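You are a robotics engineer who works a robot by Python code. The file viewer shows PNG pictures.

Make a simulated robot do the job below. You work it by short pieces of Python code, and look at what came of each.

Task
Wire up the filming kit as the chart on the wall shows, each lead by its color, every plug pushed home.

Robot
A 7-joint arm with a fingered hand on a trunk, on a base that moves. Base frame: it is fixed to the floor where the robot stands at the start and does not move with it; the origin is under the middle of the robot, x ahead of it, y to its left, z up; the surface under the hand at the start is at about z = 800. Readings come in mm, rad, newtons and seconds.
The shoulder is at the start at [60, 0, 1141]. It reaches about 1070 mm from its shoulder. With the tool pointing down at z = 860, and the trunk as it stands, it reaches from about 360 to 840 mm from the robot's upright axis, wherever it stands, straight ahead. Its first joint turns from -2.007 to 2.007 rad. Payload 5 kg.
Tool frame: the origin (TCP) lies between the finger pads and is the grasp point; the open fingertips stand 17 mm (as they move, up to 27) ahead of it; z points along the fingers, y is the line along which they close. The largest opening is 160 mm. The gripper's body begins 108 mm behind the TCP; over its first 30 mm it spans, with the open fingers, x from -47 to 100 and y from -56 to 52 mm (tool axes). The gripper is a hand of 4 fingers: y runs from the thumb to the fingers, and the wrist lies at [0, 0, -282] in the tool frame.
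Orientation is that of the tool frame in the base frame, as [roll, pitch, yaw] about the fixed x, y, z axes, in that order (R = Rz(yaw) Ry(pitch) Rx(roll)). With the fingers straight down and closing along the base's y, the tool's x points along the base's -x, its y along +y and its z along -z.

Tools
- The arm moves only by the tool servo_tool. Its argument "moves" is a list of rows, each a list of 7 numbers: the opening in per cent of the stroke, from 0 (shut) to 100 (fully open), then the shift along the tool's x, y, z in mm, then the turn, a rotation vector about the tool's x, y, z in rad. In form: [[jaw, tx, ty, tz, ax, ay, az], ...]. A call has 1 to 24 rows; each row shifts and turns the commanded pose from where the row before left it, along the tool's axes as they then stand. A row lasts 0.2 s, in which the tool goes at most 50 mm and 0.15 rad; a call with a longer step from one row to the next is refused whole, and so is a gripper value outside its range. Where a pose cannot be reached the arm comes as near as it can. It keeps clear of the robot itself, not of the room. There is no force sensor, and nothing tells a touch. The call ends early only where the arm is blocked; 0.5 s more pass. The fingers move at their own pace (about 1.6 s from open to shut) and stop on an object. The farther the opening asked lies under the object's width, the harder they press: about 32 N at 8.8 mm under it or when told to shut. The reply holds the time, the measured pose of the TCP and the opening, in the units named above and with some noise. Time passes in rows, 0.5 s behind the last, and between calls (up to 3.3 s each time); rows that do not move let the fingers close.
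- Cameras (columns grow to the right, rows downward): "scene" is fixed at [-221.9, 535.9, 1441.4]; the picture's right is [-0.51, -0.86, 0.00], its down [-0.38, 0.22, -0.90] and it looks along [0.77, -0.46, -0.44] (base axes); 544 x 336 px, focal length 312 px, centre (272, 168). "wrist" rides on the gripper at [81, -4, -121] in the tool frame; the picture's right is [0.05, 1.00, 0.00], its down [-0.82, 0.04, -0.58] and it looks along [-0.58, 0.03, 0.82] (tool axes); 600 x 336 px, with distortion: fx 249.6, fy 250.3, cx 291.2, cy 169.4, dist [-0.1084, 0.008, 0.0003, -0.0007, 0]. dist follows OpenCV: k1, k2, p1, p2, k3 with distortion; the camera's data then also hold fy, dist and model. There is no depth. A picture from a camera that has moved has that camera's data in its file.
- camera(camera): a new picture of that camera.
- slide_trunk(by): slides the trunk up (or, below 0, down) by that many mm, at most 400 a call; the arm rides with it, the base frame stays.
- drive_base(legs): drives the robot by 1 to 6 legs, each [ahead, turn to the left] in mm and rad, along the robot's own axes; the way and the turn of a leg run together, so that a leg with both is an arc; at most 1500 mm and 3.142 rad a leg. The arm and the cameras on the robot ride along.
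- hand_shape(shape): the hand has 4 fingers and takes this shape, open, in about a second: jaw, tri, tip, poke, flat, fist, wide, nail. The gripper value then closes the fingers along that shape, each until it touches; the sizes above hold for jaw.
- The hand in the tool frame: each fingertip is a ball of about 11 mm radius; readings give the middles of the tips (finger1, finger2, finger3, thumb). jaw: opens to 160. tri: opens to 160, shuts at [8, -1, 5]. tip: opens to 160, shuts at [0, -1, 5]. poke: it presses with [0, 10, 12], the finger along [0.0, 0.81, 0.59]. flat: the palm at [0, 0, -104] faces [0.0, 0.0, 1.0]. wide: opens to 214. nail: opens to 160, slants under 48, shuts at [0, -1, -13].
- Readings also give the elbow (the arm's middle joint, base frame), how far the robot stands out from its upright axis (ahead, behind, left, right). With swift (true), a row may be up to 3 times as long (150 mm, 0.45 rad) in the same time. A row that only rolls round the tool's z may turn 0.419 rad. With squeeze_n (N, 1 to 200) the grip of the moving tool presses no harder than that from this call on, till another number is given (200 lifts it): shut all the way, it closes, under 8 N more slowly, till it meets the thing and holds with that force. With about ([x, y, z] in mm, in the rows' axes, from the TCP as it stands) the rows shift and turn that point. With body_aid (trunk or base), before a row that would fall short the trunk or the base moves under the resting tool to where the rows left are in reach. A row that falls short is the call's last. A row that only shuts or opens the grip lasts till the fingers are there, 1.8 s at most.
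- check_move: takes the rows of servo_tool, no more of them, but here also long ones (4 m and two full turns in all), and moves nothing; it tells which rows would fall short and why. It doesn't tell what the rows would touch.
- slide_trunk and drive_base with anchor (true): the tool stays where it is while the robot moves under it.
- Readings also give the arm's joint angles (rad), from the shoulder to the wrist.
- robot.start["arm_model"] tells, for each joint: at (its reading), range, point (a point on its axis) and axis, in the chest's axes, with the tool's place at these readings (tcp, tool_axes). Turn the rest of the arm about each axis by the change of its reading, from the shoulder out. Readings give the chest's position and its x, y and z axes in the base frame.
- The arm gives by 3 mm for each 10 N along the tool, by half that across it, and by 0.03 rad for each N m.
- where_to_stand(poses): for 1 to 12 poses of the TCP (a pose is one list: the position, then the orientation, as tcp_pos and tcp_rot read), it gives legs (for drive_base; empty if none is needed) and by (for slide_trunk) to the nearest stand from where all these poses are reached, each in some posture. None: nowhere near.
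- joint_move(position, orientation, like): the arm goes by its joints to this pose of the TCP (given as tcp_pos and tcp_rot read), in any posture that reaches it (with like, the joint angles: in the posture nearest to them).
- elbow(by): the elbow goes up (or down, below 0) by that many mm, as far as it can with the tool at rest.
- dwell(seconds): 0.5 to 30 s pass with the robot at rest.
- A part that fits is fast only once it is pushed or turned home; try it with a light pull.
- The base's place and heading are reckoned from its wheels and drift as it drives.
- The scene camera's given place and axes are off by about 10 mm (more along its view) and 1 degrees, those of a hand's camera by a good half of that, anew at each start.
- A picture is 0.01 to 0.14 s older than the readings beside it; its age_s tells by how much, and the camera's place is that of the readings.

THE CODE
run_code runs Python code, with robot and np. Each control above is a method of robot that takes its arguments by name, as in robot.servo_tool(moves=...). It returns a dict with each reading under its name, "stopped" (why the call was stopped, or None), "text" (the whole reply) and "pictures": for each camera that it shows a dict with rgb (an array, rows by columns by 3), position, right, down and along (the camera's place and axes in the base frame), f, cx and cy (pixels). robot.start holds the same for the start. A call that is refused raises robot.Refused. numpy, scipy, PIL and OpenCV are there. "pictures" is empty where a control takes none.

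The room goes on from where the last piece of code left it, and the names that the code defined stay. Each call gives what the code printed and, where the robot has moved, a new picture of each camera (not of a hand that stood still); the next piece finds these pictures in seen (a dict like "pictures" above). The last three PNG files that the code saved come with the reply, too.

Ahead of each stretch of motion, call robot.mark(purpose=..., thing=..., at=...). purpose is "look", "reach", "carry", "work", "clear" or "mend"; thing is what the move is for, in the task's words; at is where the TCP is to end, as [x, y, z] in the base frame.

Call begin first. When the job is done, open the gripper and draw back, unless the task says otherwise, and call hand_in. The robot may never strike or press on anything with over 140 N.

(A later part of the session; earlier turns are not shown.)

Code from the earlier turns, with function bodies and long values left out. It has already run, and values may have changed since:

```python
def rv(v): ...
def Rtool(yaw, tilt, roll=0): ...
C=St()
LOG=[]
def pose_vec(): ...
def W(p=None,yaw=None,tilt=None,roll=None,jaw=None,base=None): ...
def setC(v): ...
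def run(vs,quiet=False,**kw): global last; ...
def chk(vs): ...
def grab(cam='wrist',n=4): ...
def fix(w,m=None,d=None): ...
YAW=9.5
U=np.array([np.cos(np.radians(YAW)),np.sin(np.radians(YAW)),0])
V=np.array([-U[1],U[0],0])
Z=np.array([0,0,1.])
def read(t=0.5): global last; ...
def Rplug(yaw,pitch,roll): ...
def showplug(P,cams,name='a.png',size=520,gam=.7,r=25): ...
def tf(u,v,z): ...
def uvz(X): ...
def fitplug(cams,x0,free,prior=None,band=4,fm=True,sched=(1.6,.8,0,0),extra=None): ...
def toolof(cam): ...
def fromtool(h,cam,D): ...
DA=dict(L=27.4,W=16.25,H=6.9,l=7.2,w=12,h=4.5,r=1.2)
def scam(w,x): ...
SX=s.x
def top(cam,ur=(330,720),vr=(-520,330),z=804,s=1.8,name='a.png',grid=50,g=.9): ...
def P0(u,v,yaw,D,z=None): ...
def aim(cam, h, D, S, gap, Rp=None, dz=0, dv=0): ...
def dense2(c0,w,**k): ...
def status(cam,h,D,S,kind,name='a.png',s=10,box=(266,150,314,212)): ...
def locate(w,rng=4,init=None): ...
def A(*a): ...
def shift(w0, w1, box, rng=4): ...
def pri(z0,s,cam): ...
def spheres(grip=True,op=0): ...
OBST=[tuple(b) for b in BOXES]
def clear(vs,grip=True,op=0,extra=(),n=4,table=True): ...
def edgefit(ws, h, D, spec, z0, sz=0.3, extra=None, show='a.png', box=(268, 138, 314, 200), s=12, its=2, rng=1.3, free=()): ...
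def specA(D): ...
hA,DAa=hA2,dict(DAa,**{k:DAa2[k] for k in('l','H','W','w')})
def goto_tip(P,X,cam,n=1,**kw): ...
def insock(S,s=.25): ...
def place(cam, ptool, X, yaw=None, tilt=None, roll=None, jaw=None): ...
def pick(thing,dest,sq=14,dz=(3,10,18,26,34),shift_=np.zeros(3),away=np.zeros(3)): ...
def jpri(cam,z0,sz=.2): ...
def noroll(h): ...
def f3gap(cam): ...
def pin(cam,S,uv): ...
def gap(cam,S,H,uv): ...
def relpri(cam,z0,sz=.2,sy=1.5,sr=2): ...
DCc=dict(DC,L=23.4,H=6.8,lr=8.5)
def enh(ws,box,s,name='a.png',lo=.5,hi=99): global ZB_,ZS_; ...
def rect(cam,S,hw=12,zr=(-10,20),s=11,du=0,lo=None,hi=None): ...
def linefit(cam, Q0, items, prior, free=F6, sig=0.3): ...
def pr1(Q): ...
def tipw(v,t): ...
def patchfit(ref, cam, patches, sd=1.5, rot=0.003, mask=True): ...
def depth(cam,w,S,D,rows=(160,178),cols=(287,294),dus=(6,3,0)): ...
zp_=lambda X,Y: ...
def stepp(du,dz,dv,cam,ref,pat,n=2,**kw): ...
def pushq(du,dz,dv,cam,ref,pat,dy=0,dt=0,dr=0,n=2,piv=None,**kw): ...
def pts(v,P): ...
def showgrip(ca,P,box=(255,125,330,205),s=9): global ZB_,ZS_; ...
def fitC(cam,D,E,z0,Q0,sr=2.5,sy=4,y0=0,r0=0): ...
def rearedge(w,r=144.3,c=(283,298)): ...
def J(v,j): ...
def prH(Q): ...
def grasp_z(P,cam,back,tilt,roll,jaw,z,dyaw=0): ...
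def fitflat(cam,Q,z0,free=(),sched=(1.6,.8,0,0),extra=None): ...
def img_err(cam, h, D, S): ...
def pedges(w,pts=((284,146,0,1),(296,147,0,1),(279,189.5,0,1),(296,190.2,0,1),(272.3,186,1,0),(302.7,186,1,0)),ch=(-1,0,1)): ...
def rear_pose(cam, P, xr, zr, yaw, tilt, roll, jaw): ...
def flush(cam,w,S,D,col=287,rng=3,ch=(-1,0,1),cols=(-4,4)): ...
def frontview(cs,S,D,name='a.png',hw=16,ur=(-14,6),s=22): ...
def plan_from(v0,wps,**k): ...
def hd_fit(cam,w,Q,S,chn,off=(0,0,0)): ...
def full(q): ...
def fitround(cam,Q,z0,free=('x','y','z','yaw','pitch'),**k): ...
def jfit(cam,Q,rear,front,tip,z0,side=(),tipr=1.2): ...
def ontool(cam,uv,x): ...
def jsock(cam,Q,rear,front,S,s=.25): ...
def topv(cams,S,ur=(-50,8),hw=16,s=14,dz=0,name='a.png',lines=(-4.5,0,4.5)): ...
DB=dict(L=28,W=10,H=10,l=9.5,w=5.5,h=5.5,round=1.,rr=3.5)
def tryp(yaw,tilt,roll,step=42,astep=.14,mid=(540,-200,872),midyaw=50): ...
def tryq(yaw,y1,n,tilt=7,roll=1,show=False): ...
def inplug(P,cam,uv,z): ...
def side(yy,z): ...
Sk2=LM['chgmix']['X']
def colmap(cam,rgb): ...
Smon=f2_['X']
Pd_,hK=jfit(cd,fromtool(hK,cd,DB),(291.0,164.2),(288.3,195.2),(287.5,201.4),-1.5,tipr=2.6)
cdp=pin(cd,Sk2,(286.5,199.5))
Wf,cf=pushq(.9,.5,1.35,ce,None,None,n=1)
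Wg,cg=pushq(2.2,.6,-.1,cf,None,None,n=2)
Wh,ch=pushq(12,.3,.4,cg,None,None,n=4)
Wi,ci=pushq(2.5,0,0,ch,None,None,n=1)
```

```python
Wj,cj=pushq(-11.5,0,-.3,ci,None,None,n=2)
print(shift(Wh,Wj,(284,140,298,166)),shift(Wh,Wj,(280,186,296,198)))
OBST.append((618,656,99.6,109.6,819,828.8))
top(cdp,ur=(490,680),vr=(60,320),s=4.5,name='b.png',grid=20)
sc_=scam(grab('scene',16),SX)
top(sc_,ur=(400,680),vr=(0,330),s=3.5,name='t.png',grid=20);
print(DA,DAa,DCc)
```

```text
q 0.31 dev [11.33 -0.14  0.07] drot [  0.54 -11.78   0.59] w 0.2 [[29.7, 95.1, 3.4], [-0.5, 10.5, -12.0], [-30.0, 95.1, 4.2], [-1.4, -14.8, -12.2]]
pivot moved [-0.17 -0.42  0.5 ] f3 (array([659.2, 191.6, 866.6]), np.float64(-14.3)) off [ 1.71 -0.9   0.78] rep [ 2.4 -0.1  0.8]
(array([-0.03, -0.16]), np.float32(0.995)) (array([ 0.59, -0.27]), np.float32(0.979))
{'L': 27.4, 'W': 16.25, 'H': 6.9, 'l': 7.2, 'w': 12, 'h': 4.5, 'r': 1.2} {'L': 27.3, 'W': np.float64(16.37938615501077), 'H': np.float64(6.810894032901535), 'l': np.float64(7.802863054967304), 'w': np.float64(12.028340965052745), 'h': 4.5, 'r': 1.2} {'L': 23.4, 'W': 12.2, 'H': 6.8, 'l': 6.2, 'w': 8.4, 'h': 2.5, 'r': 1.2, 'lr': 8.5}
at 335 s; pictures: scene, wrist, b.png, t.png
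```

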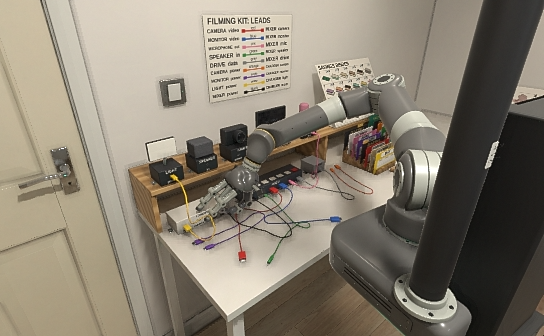

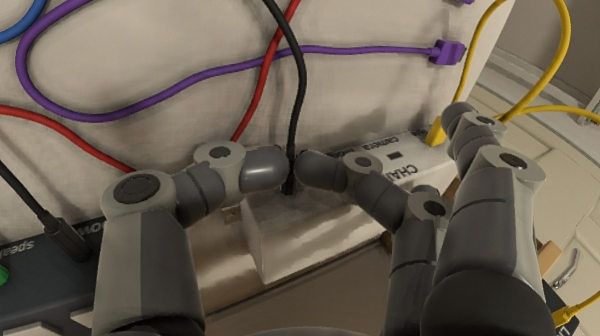

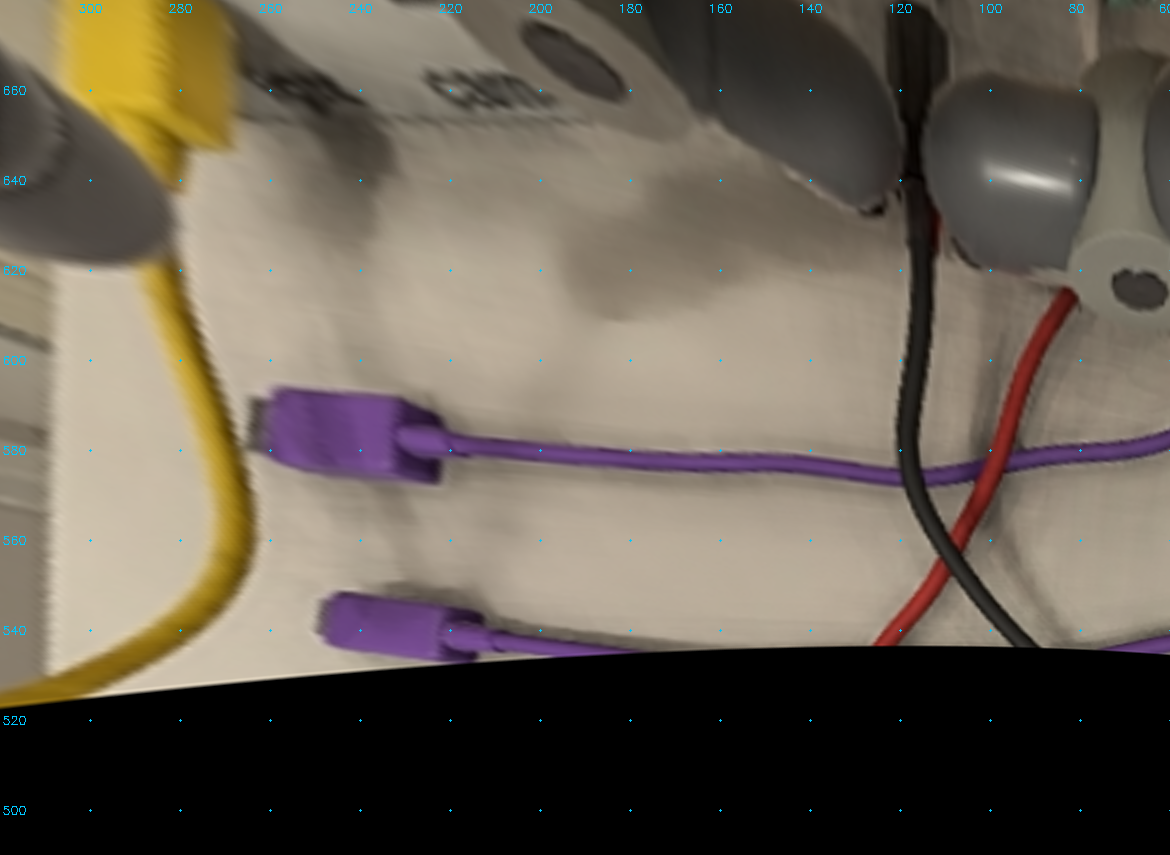

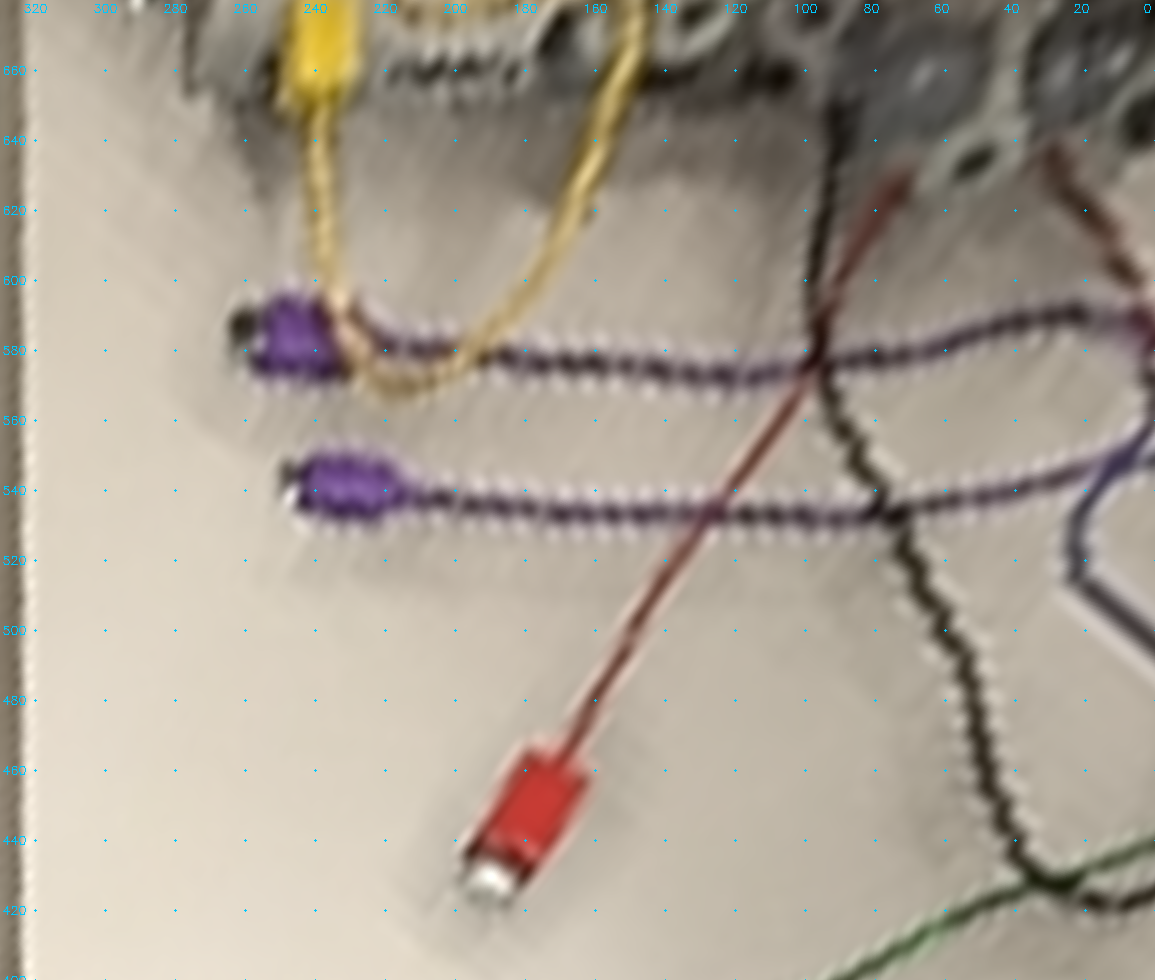

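```python
for i in list(range(14,66)):
    v,r=LOG[i];print(i,r['clock'],np.round(uvz(v[:3]),1),np.round(v[3:],1),r['shape'] if 'shape' in r else '',r['gripper_width'],r['fingertips'])
```

```text
14 29.7 [640.  250.4 823.7] [9.4 0.  1.7 0. ] nail 5.9 [[29.8, 95.2, 3.7], [0.3, 15.3, -10.7], [-30.5, 95.9, 4.6], [0.0, -17.9, -12.6]]
15 30.3 [635.  250.4 823.7] [9.4 0.  1.7 0. ] nail 5.5 [[29.7, 95.1, 5.4], [0.3, 15.3, -10.7], [-30.1, 95.3, 5.2], [-0.9, -17.1, -12.7]]
16 31.2 [640.  250.4 824.6] [ 9.4 -2.5  1.7  0. ] nail 5.4 [[29.7, 95.1, 5.4], [0.3, 15.3, -10.7], [-30.1, 95.3, 5.2], [-0.9, -17.1, -12.7]]
17 31.9 [639.5 250.5 823.9] [ 9.4 -0.5  4.7  0. ] nail 5.2 [[29.7, 95.1, 5.4], [0.3, 15.3, -10.7], [-30.1, 95.3, 5.2], [-0.9, -17.1, -12.7]]
18 32.6 [639.5 250.4 823.8] [ 9.4 -0.5 -1.3  0. ] nail 5.1 [[29.7, 95.1, 5.4], [0.3, 15.3, -10.7], [-30.1, 95.3, 5.2], [-0.9, -17.1, -12.7]]
19 33.3 [643.  250.4 823.7] [9.4 0.  1.7 0. ] nail 4.7 [[29.7, 95.1, 5.4], [0.3, 15.3, -10.7], [-30.1, 95.3, 5.2], [-0.9, -17.1, -12.7]]
20 33.9 [646.4 250.4 824.5] [9.4 0.  1.7 0. ] nail 4.7 [[29.7, 95.1, 5.4], [0.3, 15.3, -10.7], [-30.1, 95.3, 5.2], [-0.9, -17.1, -12.7]]
21 34.3 [647.9 250.4 824.5] [9.4 0.  1.7 0. ] nail 4.8 [[29.7, 95.1, 5.4], [0.3, 15.3, -10.7], [-30.1, 95.3, 5.2], [-0.9, -17.1, -12.7]]
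22 35.0 [638.4 250.4 824.5] [9.4 0.  1.7 0. ] nail 4.7 [[29.7, 95.1, 5.4], [0.3, 15.3, -10.7], [-30.1, 95.3, 5.2], [-0.9, -17.1, -12.7]]
23 35.7 [639.7 250.4 824.5] [ 9.4  0.   1.7 17. ] nail 9.1 [[29.7, 95.1, 5.4], [1.0, 15.7, -11.3], [-30.1, 95.3, 5.2], [0.0, -19.1, -13.4]]
24 36.7 [639.7 250.4 824.5] [ 9.4  0.   1.7 17. ] nail 28.0 [[29.6, 124.1, -13.6], [0.2, 23.8, -12.2], [-30.2, 122.0, -12.7], [0.4, -27.7, -13.1]]
25 38.2 [594.7 225.4 899.5] [ 9.4 12.   1.7 17. ] nail 27.5 [[29.9, 124.2, -14.8], [0.2, 23.8, -12.2], [-29.5, 124.9, -14.2], [0.2, -26.0, -15.1]]
26 41.0 [ 524.  -181.   850.5] [-60.   28.    6.   13.5] nail 21.5 [[30.0, 121.6, -12.2], [-0.8, 20.9, -12.4], [-29.9, 117.6, -9.1], [-0.4, -24.0, -12.8]]
27 43.3 [ 407.  -347.   835.5] [-98.5  15.    5.   13.5] nail 21.5 [[30.0, 121.6, -12.2], [-0.8, 20.9, -12.4], [-29.9, 119.1, -9.9], [-0.4, -24.0, -12.8]]
28 44.4 [ 406.6 -342.4  801.3] [-103.4   15.     5.    13.5] nail 21.9 [[30.0, 121.6, -12.2], [-0.8, 20.9, -12.4], [-29.9, 119.1, -9.9], [0.5, -24.1, -14.2]]
29 46.2 [ 406.6 -342.4  801.3] [-103.4   15.     5.     0. ] nail 0.0 [[30.2, 117.8, -8.1], [0.6, 10.1, -10.9], [-29.9, 111.2, -4.5], [0.5, -14.9, -13.5]]
30 47.6 [ 406.6 -342.4  823.3] [-103.4   15.     5.     0. ] nail 0.0 [[29.6, 105.6, -1.0], [0.6, 10.1, -10.9], [-30.1, 106.2, 0.2], [0.5, -14.9, -13.5]]
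31 48.6 [ 406.6 -342.4  835.3] [-103.4   15.     5.     0. ] nail 0.0 [[30.4, 103.1, 1.5], [0.6, 10.1, -10.9], [-29.7, 96.6, 3.5], [0.5, -14.9, -13.5]]
32 52.5 [ 663.9 -370.6  981.9] [ 9.5  8.3 19.9  0. ] nail 0.0 [[29.9, 106.1, -1.0], [0.6, 10.1, -10.9], [-30.0, 94.3, 4.1], [0.0, -14.4, -12.2]]
33 54.3 [ 673.7 -370.7  980.3] [ 9.4  7.1 19.9  0. ] nail 0.0 [[30.0, 95.7, 4.9], [-0.5, 9.9, -9.6], [-30.0, 94.3, 4.1], [0.5, -15.4, -13.6]]
34 55.2 [ 680.  -369.1  981.1] [ 9.4  7.1 19.9  0. ] nail 0.0 [[30.0, 95.7, 4.9], [-0.5, 9.9, -9.6], [-30.0, 94.3, 4.1], [0.5, -15.3, -12.2]]
35 56.6 [ 676.5 -368.5  982.2] [ 9.4  7.1 19.9  0. ] nail 0.0 [[29.8, 90.5, 6.2], [-0.5, 9.9, -9.6], [-29.6, 90.5, 6.8], [0.5, -15.3, -12.2]]
36 57.3 [ 675.9 -370.4  983.6] [ 9.4  7.1 19.9  0. ] nail 0.0 [[29.8, 93.2, 4.8], [-0.5, 9.9, -9.6], [-30.5, 94.2, 5.0], [0.5, -15.3, -12.2]]
37 58.1 [ 680.1 -370.2  983.8] [ 9.4  7.1 19.9  0. ] nail 0.0 [[29.6, 93.5, 4.5], [-0.5, 9.9, -9.6], [-30.5, 94.2, 5.0], [0.5, -15.3, -12.2]]
38 59.1 [ 687.6 -370.2  983.7] [ 9.4  7.1 19.9  0. ] nail 0.0 [[30.1, 95.4, 5.1], [-0.5, 9.9, -9.6], [-30.5, 95.3, 4.8], [1.0, -14.6, -12.5]]
39 60.1 [ 694.1 -369.9  983.4] [ 9.4  7.1 19.9  0. ] nail 0.0 [[30.1, 95.4, 5.1], [-0.5, 9.9, -9.6], [-30.5, 95.3, 4.8], [1.0, -14.6, -12.5]]
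40 60.6 [ 696.1 -369.9  983.3] [ 9.4  7.1 19.9  0. ] nail 0.0 [[30.1, 95.4, 5.1], [-0.5, 9.9, -9.6], [-30.5, 95.3, 4.8], [1.0, -14.6, -12.5]]
41 61.3 [ 697.9 -369.9  983.2] [ 9.4  7.1 19.9  0. ] nail 0.0 [[30.1, 95.4, 5.1], [-0.5, 9.9, -9.6], [-30.5, 95.3, 4.8], [1.0, -14.6, -12.5]]
42 62.2 [ 691.9 -369.9  983.5] [ 9.4  7.1 19.9  0. ] nail 0.0 [[30.1, 95.4, 5.1], [-0.5, 9.9, -9.6], [-30.5, 95.3, 4.8], [-0.4, -14.1, -12.9]]
43 63.0 [ 693.2 -369.9  983.5] [ 9.4  7.1 19.9 13.5] nail 5.7 [[30.1, 95.4, 5.1], [0.1, 14.2, -10.2], [-30.4, 94.3, 3.2], [0.3, -17.6, -12.4]]
44 63.6 [ 693.2 -369.9  983.5] [ 9.4  7.1 19.9 13.5] nail 21.6 [[30.4, 122.2, -12.9], [0.0, 22.2, -11.2], [-30.1, 123.5, -14.3], [0.3, -24.2, -13.6]]
45 67.4 [ 503.  -170.   843.5] [-85.   28.    6.   13.5] nail 22.0 [[30.7, 124.0, -14.4], [-0.1, 20.9, -11.8], [-30.0, 123.4, -13.7], [0.3, -24.2, -13.6]]
46 68.6 [ 504.2 -171.8  804.1] [-85.4  28.    6.   13.5] nail 22.0 [[30.7, 124.0, -14.4], [-0.1, 20.9, -11.8], [-30.0, 123.4, -13.7], [0.3, -24.2, -13.6]]
47 70.1 [ 504.2 -171.8  804.1] [-85.4  28.    6.    2. ] nail 4.7 [[30.2, 115.1, -7.6], [-0.2, 11.5, -11.5], [-29.7, 111.7, -3.5], [-0.4, -16.8, -13.9]]
48 71.4 [ 504.2 -171.8  834.1] [-85.4  28.    6.    2. ] nail 4.7 [[30.2, 102.0, 1.0], [-0.2, 11.5, -11.5], [-30.5, 102.4, 1.0], [-0.4, -16.8, -13.9]]
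49 72.6 [ 504.2 -171.8  850.1] [-85.4  28.    6.    0. ] nail 1.1 [[30.2, 96.0, 3.3], [0.2, 12.3, -11.5], [-29.5, 94.3, 5.2], [-0.4, -16.9, -12.4]]
50 76.3 [674.4 247.9 986.3] [ 9.4 22.9  1.7  0. ] nail 1.1 [[29.5, 95.4, 4.1], [0.2, 12.3, -11.5], [-30.6, 94.1, 4.7], [-0.4, -16.9, -12.4]]
51 77.8 [682.7 248.9 987.3] [ 9.4 22.9  0.8  0. ] nail 1.1 [[29.5, 95.4, 4.1], [0.2, 12.3, -11.5], [-30.6, 94.1, 4.7], [-0.4, -16.9, -12.4]]
52 78.3 [685.3 249.6 986.9] [ 9.4 22.9  0.8  0. ] nail 1.1 [[29.5, 95.4, 4.1], [0.2, 12.3, -11.5], [-30.6, 94.1, 4.7], [-0.4, -16.9, -12.4]]
53 79.0 [688.9 249.1 984.6] [ 9.4 22.9  0.8  0. ] nail 1.1 [[29.5, 95.4, 4.1], [0.2, 12.3, -11.5], [-30.6, 94.1, 4.7], [0.4, -16.8, -13.1]]
54 80.1 [692.9 249.1 985.7] [ 9.4 22.9  0.8  0. ] nail 1.1 [[29.5, 95.4, 4.1], [0.2, 12.3, -11.5], [-30.6, 94.1, 4.7], [0.4, -16.8, -13.1]]
55 80.8 [697.4 249.1 986.6] [ 9.4 22.9  0.8  0. ] nail 1.0 [[29.5, 95.4, 4.1], [0.2, 12.3, -11.5], [-30.6, 94.1, 4.7], [0.4, -16.8, -13.1]]
56 81.3 [699.9 249.1 986.6] [ 9.4 22.9  0.8  0. ] nail 1.0 [[29.5, 95.4, 4.1], [0.2, 12.3, -11.5], [-30.6, 94.1, 4.7], [0.4, -16.8, -13.1]]
57 82.1 [690.7 249.1 985.4] [ 9.4 22.9  0.8  0. ] nail 0.9 [[29.5, 95.4, 4.1], [0.2, 12.3, -11.5], [-30.6, 94.1, 4.7], [0.4, -16.8, -13.1]]
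58 83.0 [692.  249.1 985.4] [ 9.4 22.9  0.8 13.5] nail 13.1 [[29.4, 99.3, 1.9], [-0.2, 18.2, -11.0], [-29.9, 98.8, 2.8], [-0.1, -22.0, -13.1]]
59 83.8 [692.  249.1 985.4] [ 9.4 22.9  0.8 13.5] nail 22.9 [[30.8, 121.4, -12.0], [-0.3, 22.3, -12.3], [-30.1, 124.8, -15.3], [0.0, -24.3, -13.7]]
60 86.7 [517.4 -85.4 844.5] [-34.5  10.    2.   13.5] nail 21.8 [[30.8, 121.4, -12.0], [0.1, 20.2, -11.4], [-30.1, 124.4, -14.9], [0.0, -24.3, -13.7]]
61 88.0 [522.9 -85.4 803.1] [-45.5  10.    2.   11.5] nail 18.3 [[30.7, 125.0, -15.2], [0.4, 20.6, -12.3], [-30.2, 123.6, -14.0], [0.3, -22.1, -13.0]]
62 89.5 [521.8 -84.  801.6] [-45.5  10.    2.    0. ] nail 9.9 [[29.9, 115.2, -8.0], [0.2, 14.7, -11.9], [-29.6, 113.0, -5.9], [-0.1, -18.4, -14.0]]
63 90.4 [521.8 -84.  801.6] [-45.5  10.    2.    0. ] nail 8.6 [[30.2, 113.7, -6.0], [0.2, 14.7, -11.9], [-29.8, 113.8, -5.1], [-0.1, -18.4, -14.0]]
64 93.3 [521.8 -84.  835.6] [-45.5  10.    2.    0. ] nail 6.0 [[29.9, 94.7, 5.1], [-0.3, 14.8, -10.3], [-29.8, 94.8, 4.2], [0.2, -18.2, -12.9]]
65 96.1 [ 616.4 -263.   829.2] [18.8 10.1 -1.4  0. ] nail 4.8 [[30.5, 93.3, 5.1], [-0.3, 14.8, -10.3], [-30.1, 93.9, 4.9], [0.2, -18.2, -12.9]]
at 335 s; pictures: none, as the robot has not moved
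```

```python
DAp=dict(L=27.3,W=16.3,H=6.8,l=7.8,w=12,h=4.5,r=1.2)
Pp=fitplug([cdp],full(P0(585,254,86,DAp)),['x','y','yaw']);print(uvz(Pp['pos']),Pp['yaw']-YAW,Pp['rms']);rearP=Pp['pos']-Pp['R'][:,0]*27.3;print(uvz(rearP))
showplug(Pp,[cdp],r=30)
OBST.append((618,656,241.2,257.6,820,827.3))
for yt in(50,55,60):
    v=W(tf(581,228,804),YAW+yt,26,5,18);clear([v],grip=False,op=11,n=5,table=False)
    print(yt,'PIP',pts(v,(0,-74,-54)),'thk',pts(v,(0,-49,-19)),'f2',pts(v,(0,24,-11)),'f1',pts(v,(30,124,-14)),'cam',pts(v,(100,0,-112)))
```

```text
[584.33 254.4  803.6 ] 84.79128327697778 0.9479287899604518
[581.85 227.21 803.6 ]
clearance: [(13.4, 'thk2', 'box1', 'row', 0.0)]
50 PIP [625.5 159.8 845.9] thk [614.2 189.3 816.7] f2 [560.2 239.1 815.9] f1 [465.1 282.1 814.2] cam [495.5 118.4 860.6]
clearance: [(7.7, 'thk2', 'box1', 'row', 0.0), (23.5, 'thk1', 'box1', 'row', 0.0)]
55 PIP [631.3 163.9 845.9] thk [617.4 192.3 816.7] f2 [559.4 237.3 815.9] f1 [460.8 271.8 814.2] cam [505.3 111.3 860.6]
clearance: [(2.3, 'thk2', 'box1', 'row', 0.0), (20.4, 'thk1', 'box1', 'row', 0.0), (23.8, 'th', 'box19', 'row', 0.0)]
60 PIP [636.7 168.5 845.9] thk [620.4 195.6 816.7] f2 [558.6 235.3 815.9] f1 [457.4 261.1 814.2] cam [515.8 105.2 860.6]
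at 335 s; pictures: a.png
```

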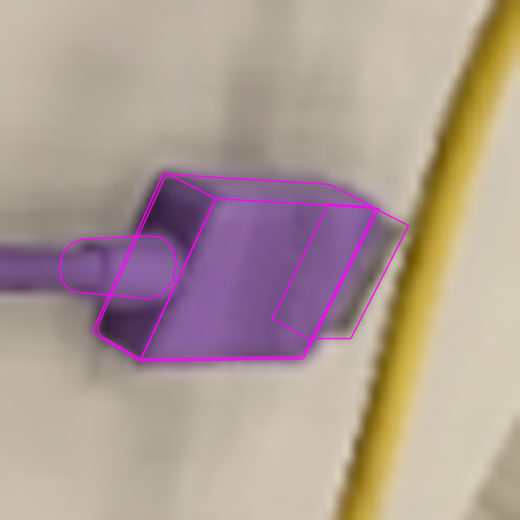

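```python
v1=W(C.p+U*1.6,jaw=9)
pre=W(tf(573,213,826),YAW+55,26,5,18)
path=plan_from(v1,[W(tf(606,116,842),YAW+2,12,19,13),W(tf(578,170,840),YAW+22,21,7,18),pre],rnd=25,astep=.13,step=30)
print(len(path));clear([v1]+path,grip=False,op=8,n=6);r=chk([v1]+path);assert 'every row' in r['text']
robot.mark(purpose='clear',thing='black lead barrel plug',at=list(np.round(tf(606,116,842))))
r=run([v1],quiet=True);print(r['gripper_width'])
robot.mark(purpose='reach',thing='purple lead USB-A plug',at=list(np.round(tf(574,228,804))))
r=run(path);print(r['joint angles'])
Wm=grab('wrist',8);cm=locate(Wm);print(cm['n'],cm['sd'])
showplug(Pp,[cm],r=35)
```

```text
10
clearance: [(3.3, 'th', 'box18', 'row', 1.3), (5.1, 'thk1', 'box9', 'row', 0.0), (7.6, 'f2', 'box18', 'row', 0.0), (8.3, 'th', 'box9', 'row', 0.0), (16.3, 'th', 'box1', 'row', 0.0), (17.3, 'thk1', 'box18', 'row', 3.3)]
every row is in reach
fingertips at the last pose, as now bent (base frame): [[433.0, 324.0, 818.0], [520.0, 305.0, 837.0], [458.0, 371.0, 844.0], [542.0, 294.0, 836.0]]
8.2
t 337.8 tcp [531.1, 305.9, 826.9] err [1.11 1.25 0.9 ] roterr(mrad) [-1. -2. -1.] w 27.8 stop None
[0.494, 1.168, 1.129, 2.03, -1.599, 0.646, -1.405]
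0 [0.9 0.9 0.9]
at 338 s; pictures: scene, wrist, a.png
```

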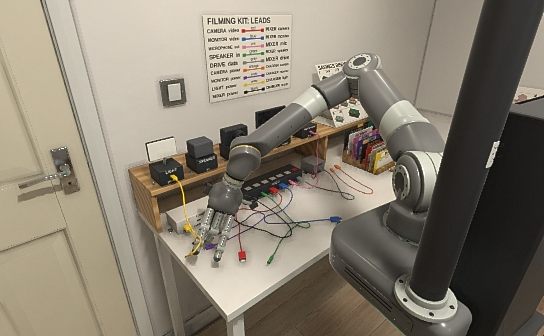

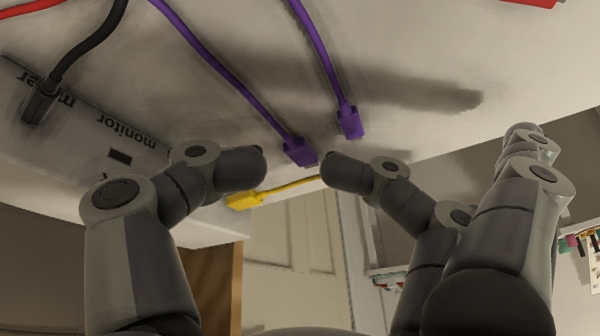

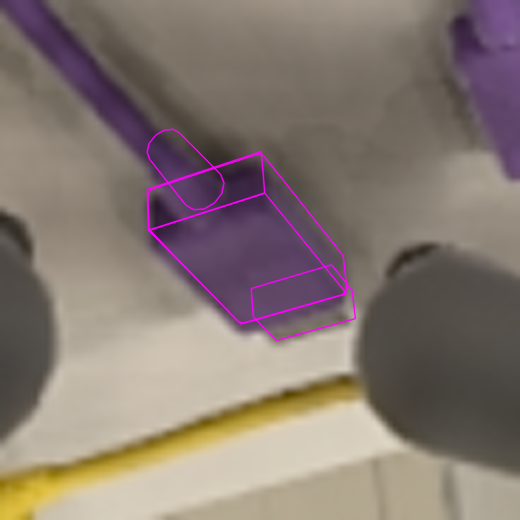

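```python
Wside,cside=Wm,cm
Pp=fitplug([cm],Pp,['x','y','yaw']);print(uvz(Pp['pos']),Pp['yaw']-YAW,Pp['rms'])
corner=Pp['pos']+Pp['R']@[-27.3,-8.15,0];print(uvz(corner),last['fingertips'])
Rh=Rtool(YAW+55,26,5);fw=rv([0,0,np.radians(YAW+55)])[:,0];lf=rv([0,0,np.radians(YAW+55)])[:,1]
off=toolof(cm)[0]-C.p;yn=last['fingertips'][3][1]+9
p=corner-Rh@np.array([2.,yn+2.3,0])-off*[1,1,0];p[2]=803.9
w1=W(p);w2=W(p-fw*5.5+lf*4.6,jaw=9.5);print(uvz(p),uvz(w2[:3]));clear([w1,w2],grip=False,op=10,table=False)
vs=[W((C.p+p)/2+[0,0,3]),W(p+Z*4),w1,W((p+w2[:3])/2,jaw=13.5),w2,w2]
r=run(vs);print(r['fingertips'])
Wa=grab('wrist',8);ca=dense2(cm,Wa);print(ca['q'],ca['dev'])
Q=fromtool((np.array([-23,-1.7,11.]),np.diag([-1.,1,-1])@Rplug(0,-26,0)),ca,DAp);Q=full(dict(Q,z=803.6,pitch=0,roll=0))
Pa=fitplug([ca],Q,['x','y','yaw']);print(uvz(Pa['pos']),Pa['yaw']-YAW,Pa['rms'])
showgrip(ca,Pa,box=(255,125,330,200))
```

```text
[585.32 256.3  803.6 ] 85.16968093320762 0.6183428640028328
[591.14 228.41 803.6 ] [[30.5, 125.2, -15.4], [-0.5, 24.8, -10.8], [-30.4, 124.7, -15.0], [0.2, -26.3, -13.9]]
[578.42 237.39 803.9 ] [571.49 235.52 803.9 ]
clearance: [(10.8, 'thk2', 'box1', 'row', 0.0), (19.5, 'th', 'box19', 'row', 0.0)]
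t 339.5 tcp [525.1, 326.1, 804.8] err [ 0.32 -0.52  0.9 ] roterr(mrad) [-1. -1. -4.] w 14.5 stop None
[[30.6, 121.7, -11.9], [0.3, 13.0, -13.6], [-29.8, 122.3, -13.2], [-0.2, -20.2, -15.5]]
1.3148102760314941 [ 0.32 -1.85  1.42]
[587.64 245.81 803.6 ] 50.05973231202409 0.883825180392865
front [-15.    -5.41   8.68] tip [-22.02  -6.07  12.02] rel yaw -5.4 pitch -25.4 roll -7.4
rear [ 9.56 -3.09 -3.02]
at 340 s; pictures: scene, wrist, a.png
```

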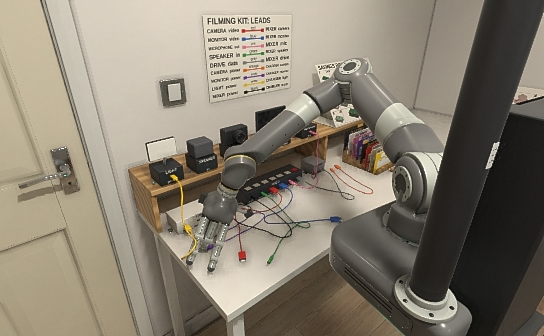

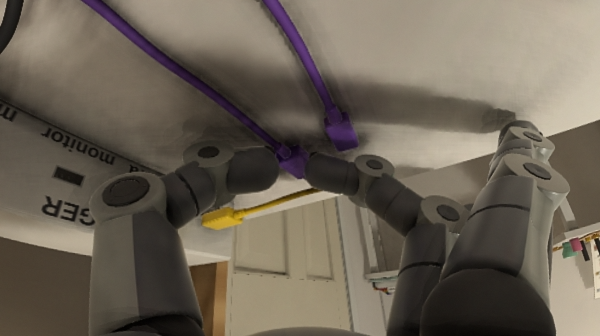

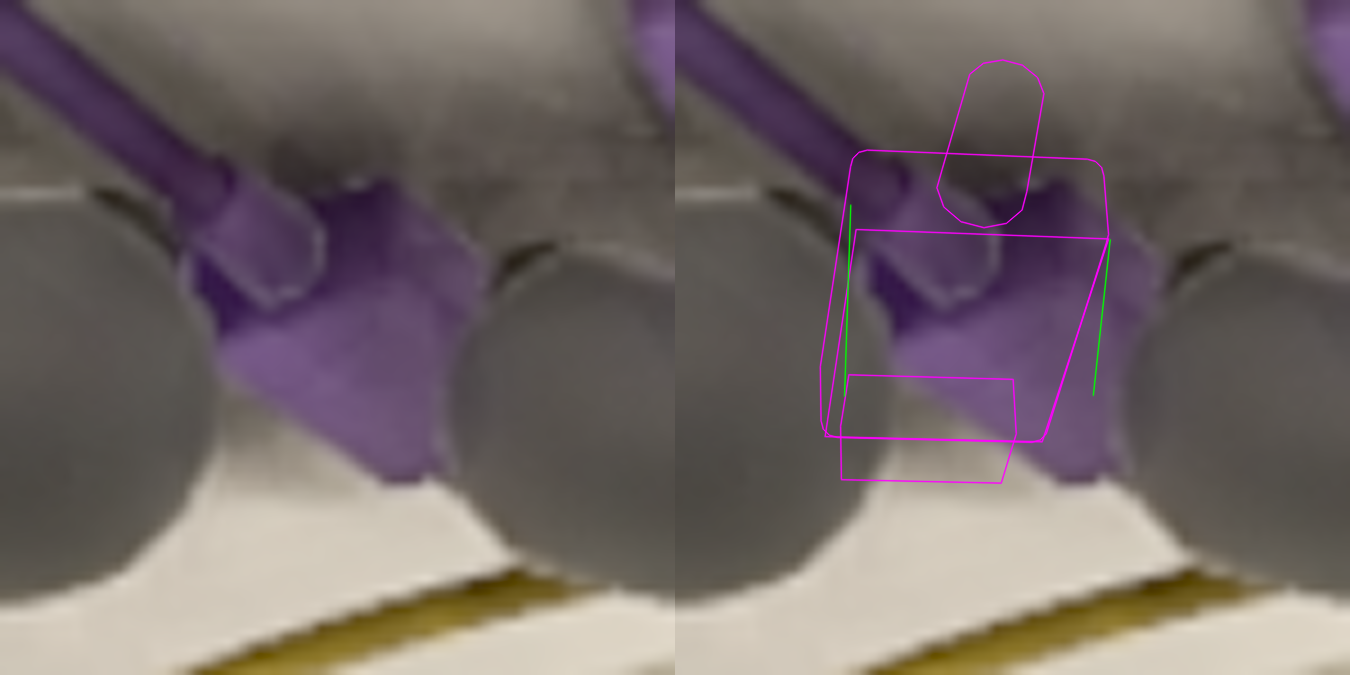

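```python
Q=full(P0(577,256,85,DAp))
best=None
for du_ in(-4,0,4):
    for dv_ in(-3,0,3):
        P_=fitplug([ca],full(P0(575+du_,256+dv_,85,DAp)),['x','y','yaw'],sched=(1.6,.8,0))
        if best is None or P_['rms']<best['rms']: best=P_
Pa=best;print(uvz(Pa['pos']),Pa['yaw']-YAW,Pa['rms'],'rear',uvz(Pa['pos']-Pa['R'][:,0]*27.3))
showgrip(ca,Pa,box=(255,125,330,200));print(uvz(toolof(ca)[0]))
top(ca,ur=(520,660),vr=(160,300),s=5,name='b.png',grid=20);
```

```text
[575.37 259.1  803.6 ] 90.65182490949762 0.568490137485803 rear [575.68 231.8  803.6 ]
front [-17.77  12.2   11.74] tip [-23.29  16.73  14.87] rel yaw 39.4 pitch -23.6 roll 12.0
rear [ 1.57 -3.67  0.81]
[573.39 234.7  805.33]
at 340 s; pictures: a.png, b.png
```

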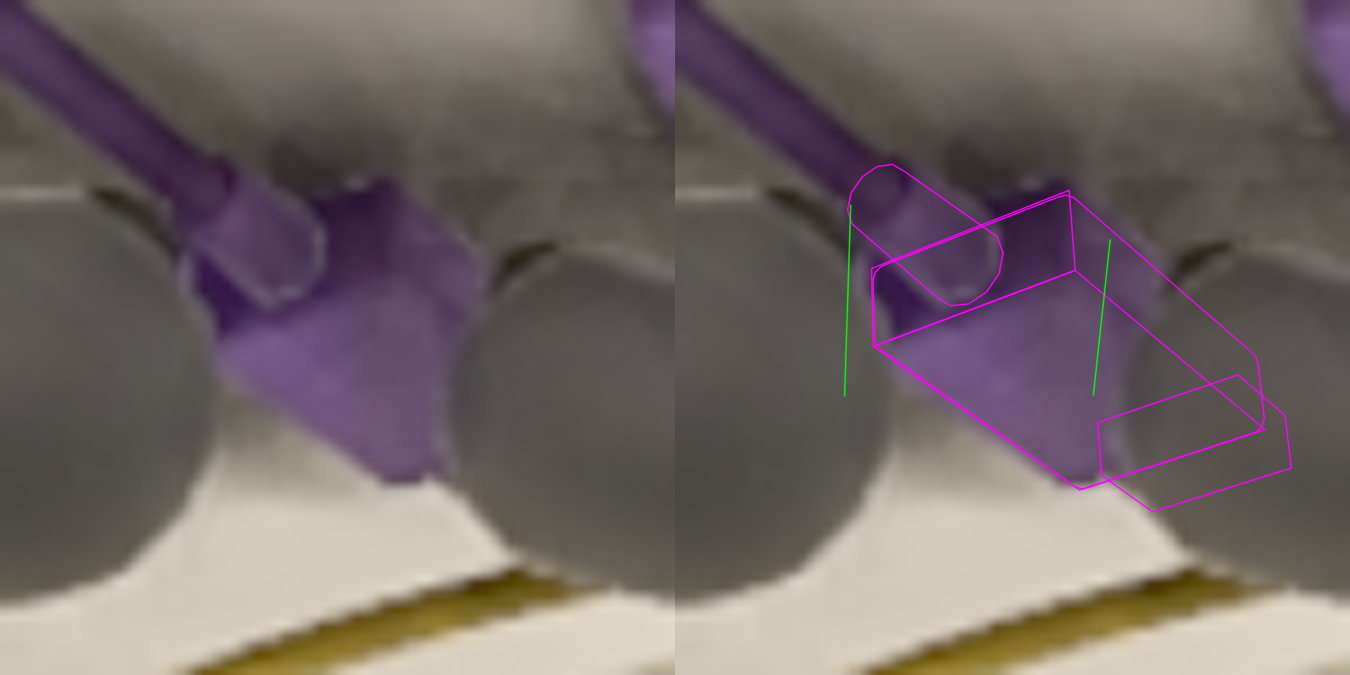

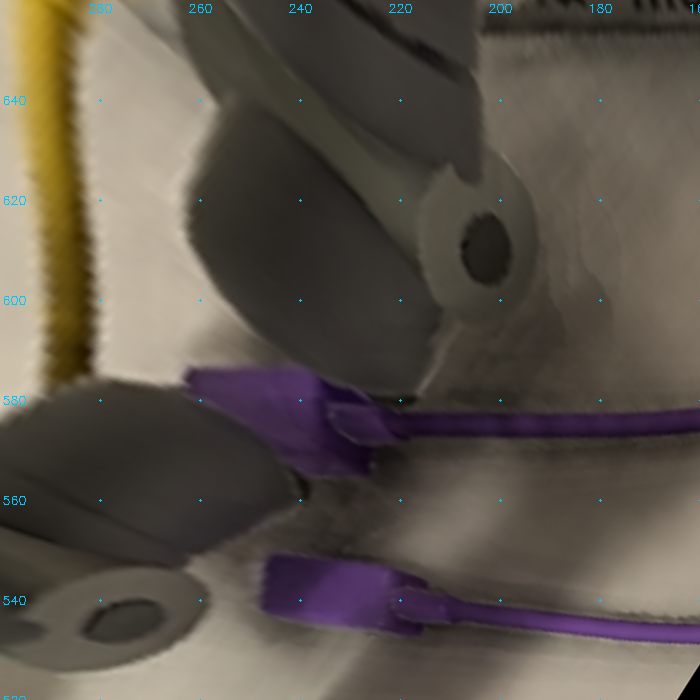

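```python
corner=Pa['pos']+Pa['R']@[-27.3,-8.15,0];print(uvz(corner))
off=toolof(ca)[0]-C.p;print(uvz(off))
for yt in(68,70,72,74):
    Rh=Rtool(YAW+yt,24,3.5);p=corner-Rh@np.array([1.0,-14.6,0])-off*[1,1,0];p[2]=802.4
    w1=W(p,YAW+yt,24,3.5,15);print(yt,uvz(p),'f2',pts(w1,(0,22.5,-11.5)),'f1',pts(w1,(30,124,-14)),'f3',pts(w1,(-30,124,-14)));clear([W(p+off*[1,1,.5],base=w1)],grip=False,op=7,table=False)
```

```text
[583.83 231.9  803.6 ]
[ 1.9  -0.82  1.43]
68 [568.79 239.01 802.4 ] f2 [546.8 242.9 814.3] f1 [441.7 254.7 810.6] f3 [463.6 304.9 834.9]
clearance: [(7.8, 'thk2', 'box1', 'row', 0.0), (15.3, 'thk1', 'box19', 'row', 0.0), (18.8, 'th', 'box19', 'row', 0.0)]
70 [568.57 238.55 802.4 ] f2 [546.5 241.6 814.3] f1 [441.  249.8 810.6] f3 [461.1 300.8 834.9]
clearance: [(6.4, 'thk2', 'box1', 'row', 0.0), (14.2, 'thk1', 'box19', 'row', 0.0), (18.4, 'th', 'box19', 'row', 0.0)]
72 [568.38 238.08 802.4 ] f2 [546.2 240.4 814.3] f1 [440.5 244.8 810.6] f3 [458.8 296.5 834.9]
clearance: [(5.0, 'thk2', 'box1', 'row', 0.0), (13.1, 'thk1', 'box19', 'row', 0.0), (18.0, 'th', 'box19', 'row', 0.0)]
74 [568.2  237.61 802.4 ] f2 [545.9 239.1 814.3] f1 [440.1 239.9 810.6] f3 [456.7 292.2 834.9]
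clearance: [(3.7, 'thk2', 'box1', 'row', 0.0), (12.0, 'thk1', 'box19', 'row', 0.0), (17.6, 'th', 'box19', 'row', 0.0)]
at 340 s; pictures: none, as the robot has not moved
```

```python
yt=70;Rh=Rtool(YAW+yt,24,3.5);p=corner-Rh@np.array([1.2,-10.0,0])-off*[1,1,0];p[2]=802.3
w1=W(p,YAW+yt,24,3.5,11.5);clear([W(p+off*[1,1,.5],base=w1)],grip=False,op=4.5,table=False);print(uvz(p))
v0=pose_vec()
vs=[W(C.p+Z*4.5,jaw=11.5),W((C.p+p)/2+Z*6,(v0[3]+w1[3])/2,25,4.2,11.5),W(p+Z*6,base=w1),w1]
r=run(vs);print(r['fingertips'])
Wa2=grab('wrist',8);ca2_=dense2(ca,Wa2);print(ca2_['q'],ca2_['dev'],uvz(toolof(ca2_)[0]))
Pa2=fitplug([ca2_],Pa,['x','y','yaw']);print(uvz(Pa2['pos']),Pa2['yaw']-YAW,Pa2['rms'])
showgrip(ca2_,Pa2,box=(255,125,330,200))
```

```text
clearance: [(3.7, 'thk2', 'box1', 'row', 0.0), (14.4, 'thk1', 'box19', 'row', 0.0), (17.1, 'th', 'box19', 'row', 0.0)]
[572.95 237.15 802.3 ]
t 340.9 tcp [526.0, 328.8, 803.6] err [0.04 0.34 1.3 ] roterr(mrad) [-0. -0.  2.] w 19.4 stop None
[[30.6, 125.4, -15.2], [-0.2, 18.9, -11.8], [-30.3, 124.9, -15.6], [0.3, -22.0, -14.2]]
0.6917205452919006 [-0.15  1.42 -0.41] [574.83 238.34 803.36]
[575.58 257.7  803.6 ] 89.42632130357262 0.7004427797882902
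front [-16.83   5.92   7.54] tip [-23.5    8.51  10.65] rel yaw 21.2 pitch -23.5 roll 4.9
rear [ 6.5  -3.14 -3.34]
at 341 s; pictures: scene, wrist, a.png
```

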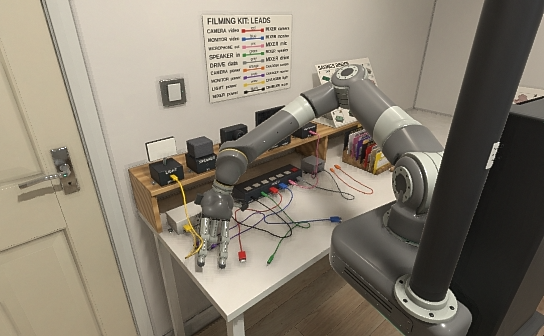

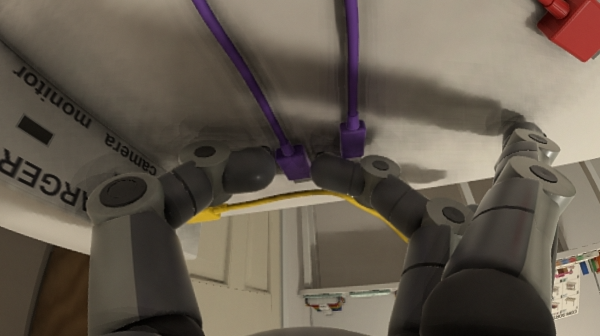

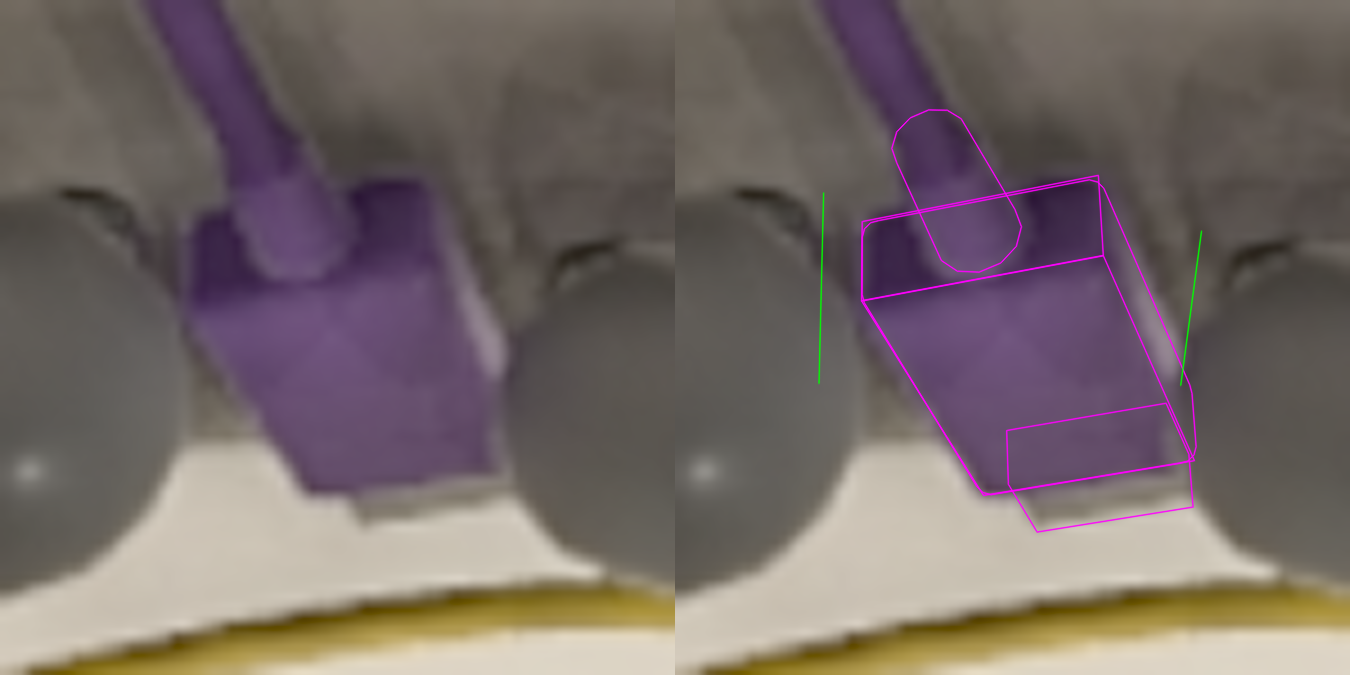

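```python
Rh=Rtool(*pose_vec()[3:6]);bk=Rh[:,0]*[1,1,0];v0=W(C.p+bk*.9,jaw=0)
r=run([v0,v0],quiet=True,squeeze_n=15);print(r['gripper_width'],r['fingertips'],r['tcp_pos'][2])
Wb0=grab('wrist',6)
robot.mark(purpose='carry',thing='purple lead USB-A plug to CHARGER monitor',at=list(np.round(Smon-U*28)))
lift=[W(v0[:3]+Z*z-V*e-U*d,yaw=v0[3]-y,base=v0) for z,e,d,y in((3,1,0,0),(8,6,2,2),(16,18,3,7),(24,36,2,14))]
r=run(lift);print(r['fingertips'])
Wb=grab('wrist',8);cb=fix(Wb)
enh([Wb0,Wb],(262,130,322,200),11,name='a.png')
```

```text
10.0 [[30.2, 118.3, -9.4], [-0.6, 14.1, -11.8], [-30.3, 108.1, -1.6], [-0.5, -18.8, -14.1]] 804.6
t 343.5 tcp [530.3, 292.4, 827.0] err [0.55 0.58 0.7 ] roterr(mrad) [ 0.  3. -1.] w 7.9 stop None
[[29.1, 100.4, 3.0], [-0.6, 14.1, -11.8], [-30.2, 95.4, 3.5], [-0.5, -18.8, -14.1]]
at 343 s; pictures: scene, wrist, a.png
```

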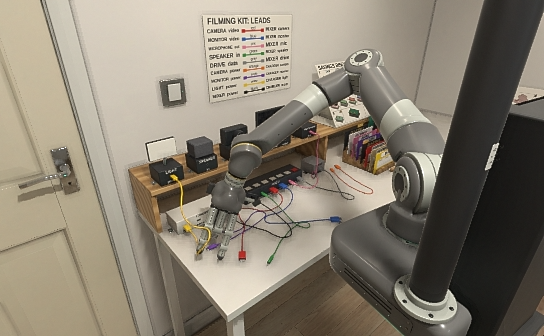

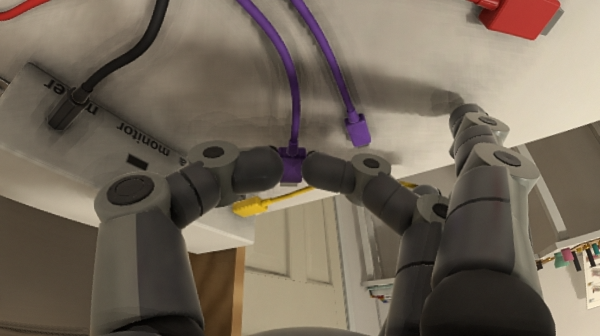

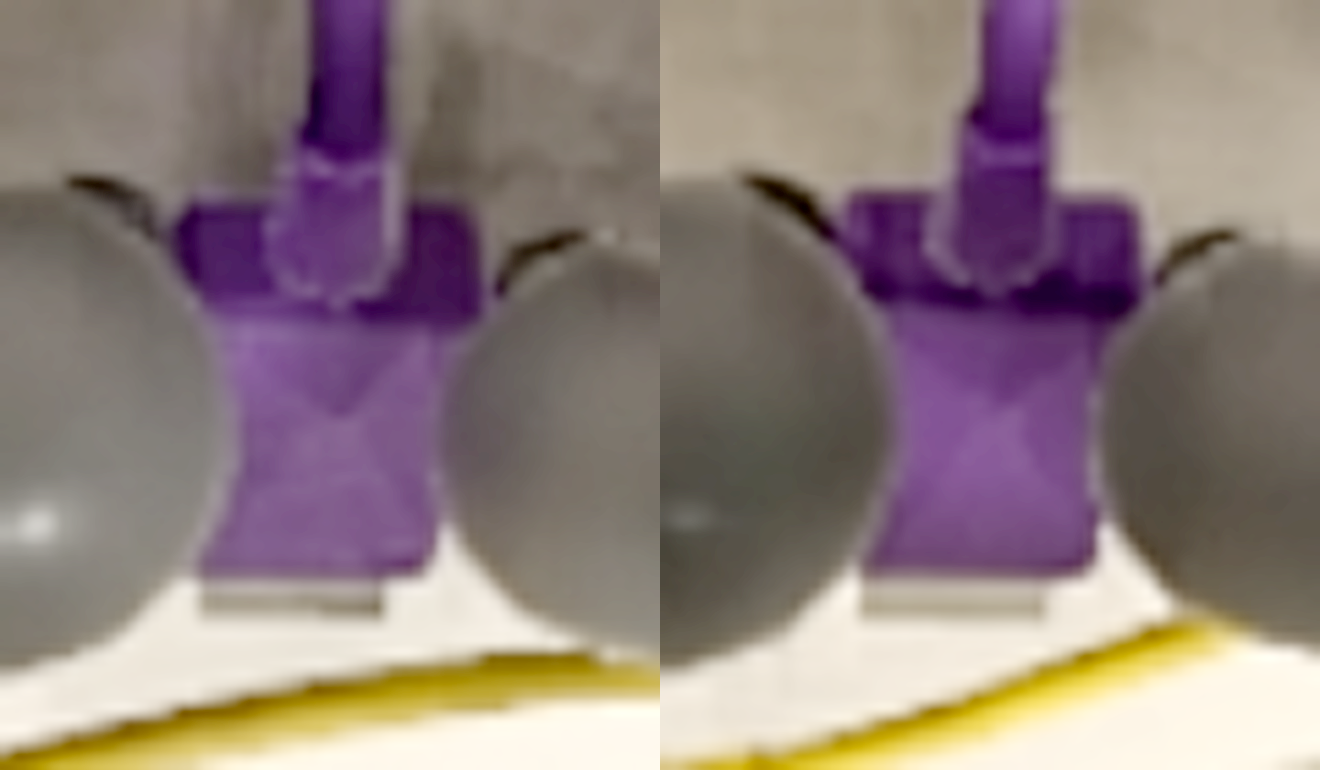

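```python
Q=fromtool((np.array([-21,-1.2,11.]),np.diag([-1.,1,-1])@Rplug(0,-23,-4)),cb,DAp)
for z0 in(0,2.5):
    Pb,hP=fitflat(cb,Q,z0)
showgrip(cb,Pb,box=(260,130,325,200),s=10)
sv_=pose_vec();C.yaw=16
for psi,dp,dr in((7,0,0),(7,2,1),(7.5,2,1)):
    a=aim(cb,hP,DAp,Smon,-3.5,Rplug(YAW+psi,dp,dr));print(psi,uvz(a[:3]),a[3:6],'f3',pts(a,(-30,95,4.5)),'f1',pts(a,(30,95,4.5)),'thk',pts(a,(0,-40,-19)));clear([a],n=6)
setC(sv_)
```

```text
front [-20.47  -1.3    7.79] tip [-27.82  -1.35  10.38] rel yaw -0.4 pitch -19.4 roll -3.1
{'L': 27.3, 'W': 16.3, 'H': 6.8, 'l': 7.8, 'w': 12.0, 'h': 4.5} {'x': 0.11, 'y': 0.23, 'z': 0.14, 'yaw': 0.2, 'pitch': 0.19, 'roll': 0.55} rms 0.82
front [-21.28  -0.08  13.09] tip [-28.37   0.18  16.32] rel yaw 2.1 pitch -24.5 roll -0.6
{'L': 27.3, 'W': 16.3, 'H': 6.8, 'l': 7.8, 'w': 12.0, 'h': 4.5} {'x': 0.12, 'y': 0.25, 'z': 0.16, 'yaw': 0.22, 'pitch': 0.18, 'roll': 0.57} rms 0.69
front [-21.28  -0.08  13.09] tip [-28.37   0.18  16.32] rel yaw 2.1 pitch -24.5 roll -0.6
rear [ 3.55 -1.    1.77]
7 [626.5  149.73 827.37] [14.66 24.58  1.5 ] f3 [647.  246.7 838.2] f1 [592.6 242.5 813.3] thk [622.3 108.7 843.6]
clearance: [(-2.4, 'f3', 'box1', 'row', 0.0), (-0.2, 'f3', 'box19', 'row', 0.0), (1.2, 'f1', 'box9', 'row', 0.0), (3.0, 'thk1', 'box18', 'row', 0.0), (10.8, 'th', 'box18', 'row', 0.0), (11.0, 'f3k1', 'box1', 'row', 0.0)]
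7 [626.41 149.66 826.36] [14.74 26.55  2.57] f3 [646.5 246.4 840. ] f1 [592.9 242.7 813.2] thk [621.7 108.3 841.6]
clearance: [(-1.9, 'f3', 'box1', 'row', 0.0), (1.0, 'thk1', 'box18', 'row', 0.0), (1.1, 'f1', 'box9', 'row', 0.0), (1.6, 'f3', 'box19', 'row', 0.0), (9.9, 'th', 'box18', 'row', 0.0), (12.7, 'f3k1', 'box1', 'row', 0.0)]
7.5 [626.44 149.41 826.36] [15.24 26.55  2.57] f3 [645.7 246.3 840. ] f1 [592.2 242.1 813.2] thk [622.1 108.  841.6]
clearance: [(-1.0, 'f3', 'box1', 'row', 0.0), (1.0, 'thk1', 'box18', 'row', 0.0), (1.1, 'f1', 'box9', 'row', 0.0), (1.6, 'f3', 'box19', 'row', 0.0), (9.6, 'th', 'box18', 'row', 0.0), (13.3, 'f3k1', 'box1', 'row', 0.0)]
at 343 s; pictures: a.png
```

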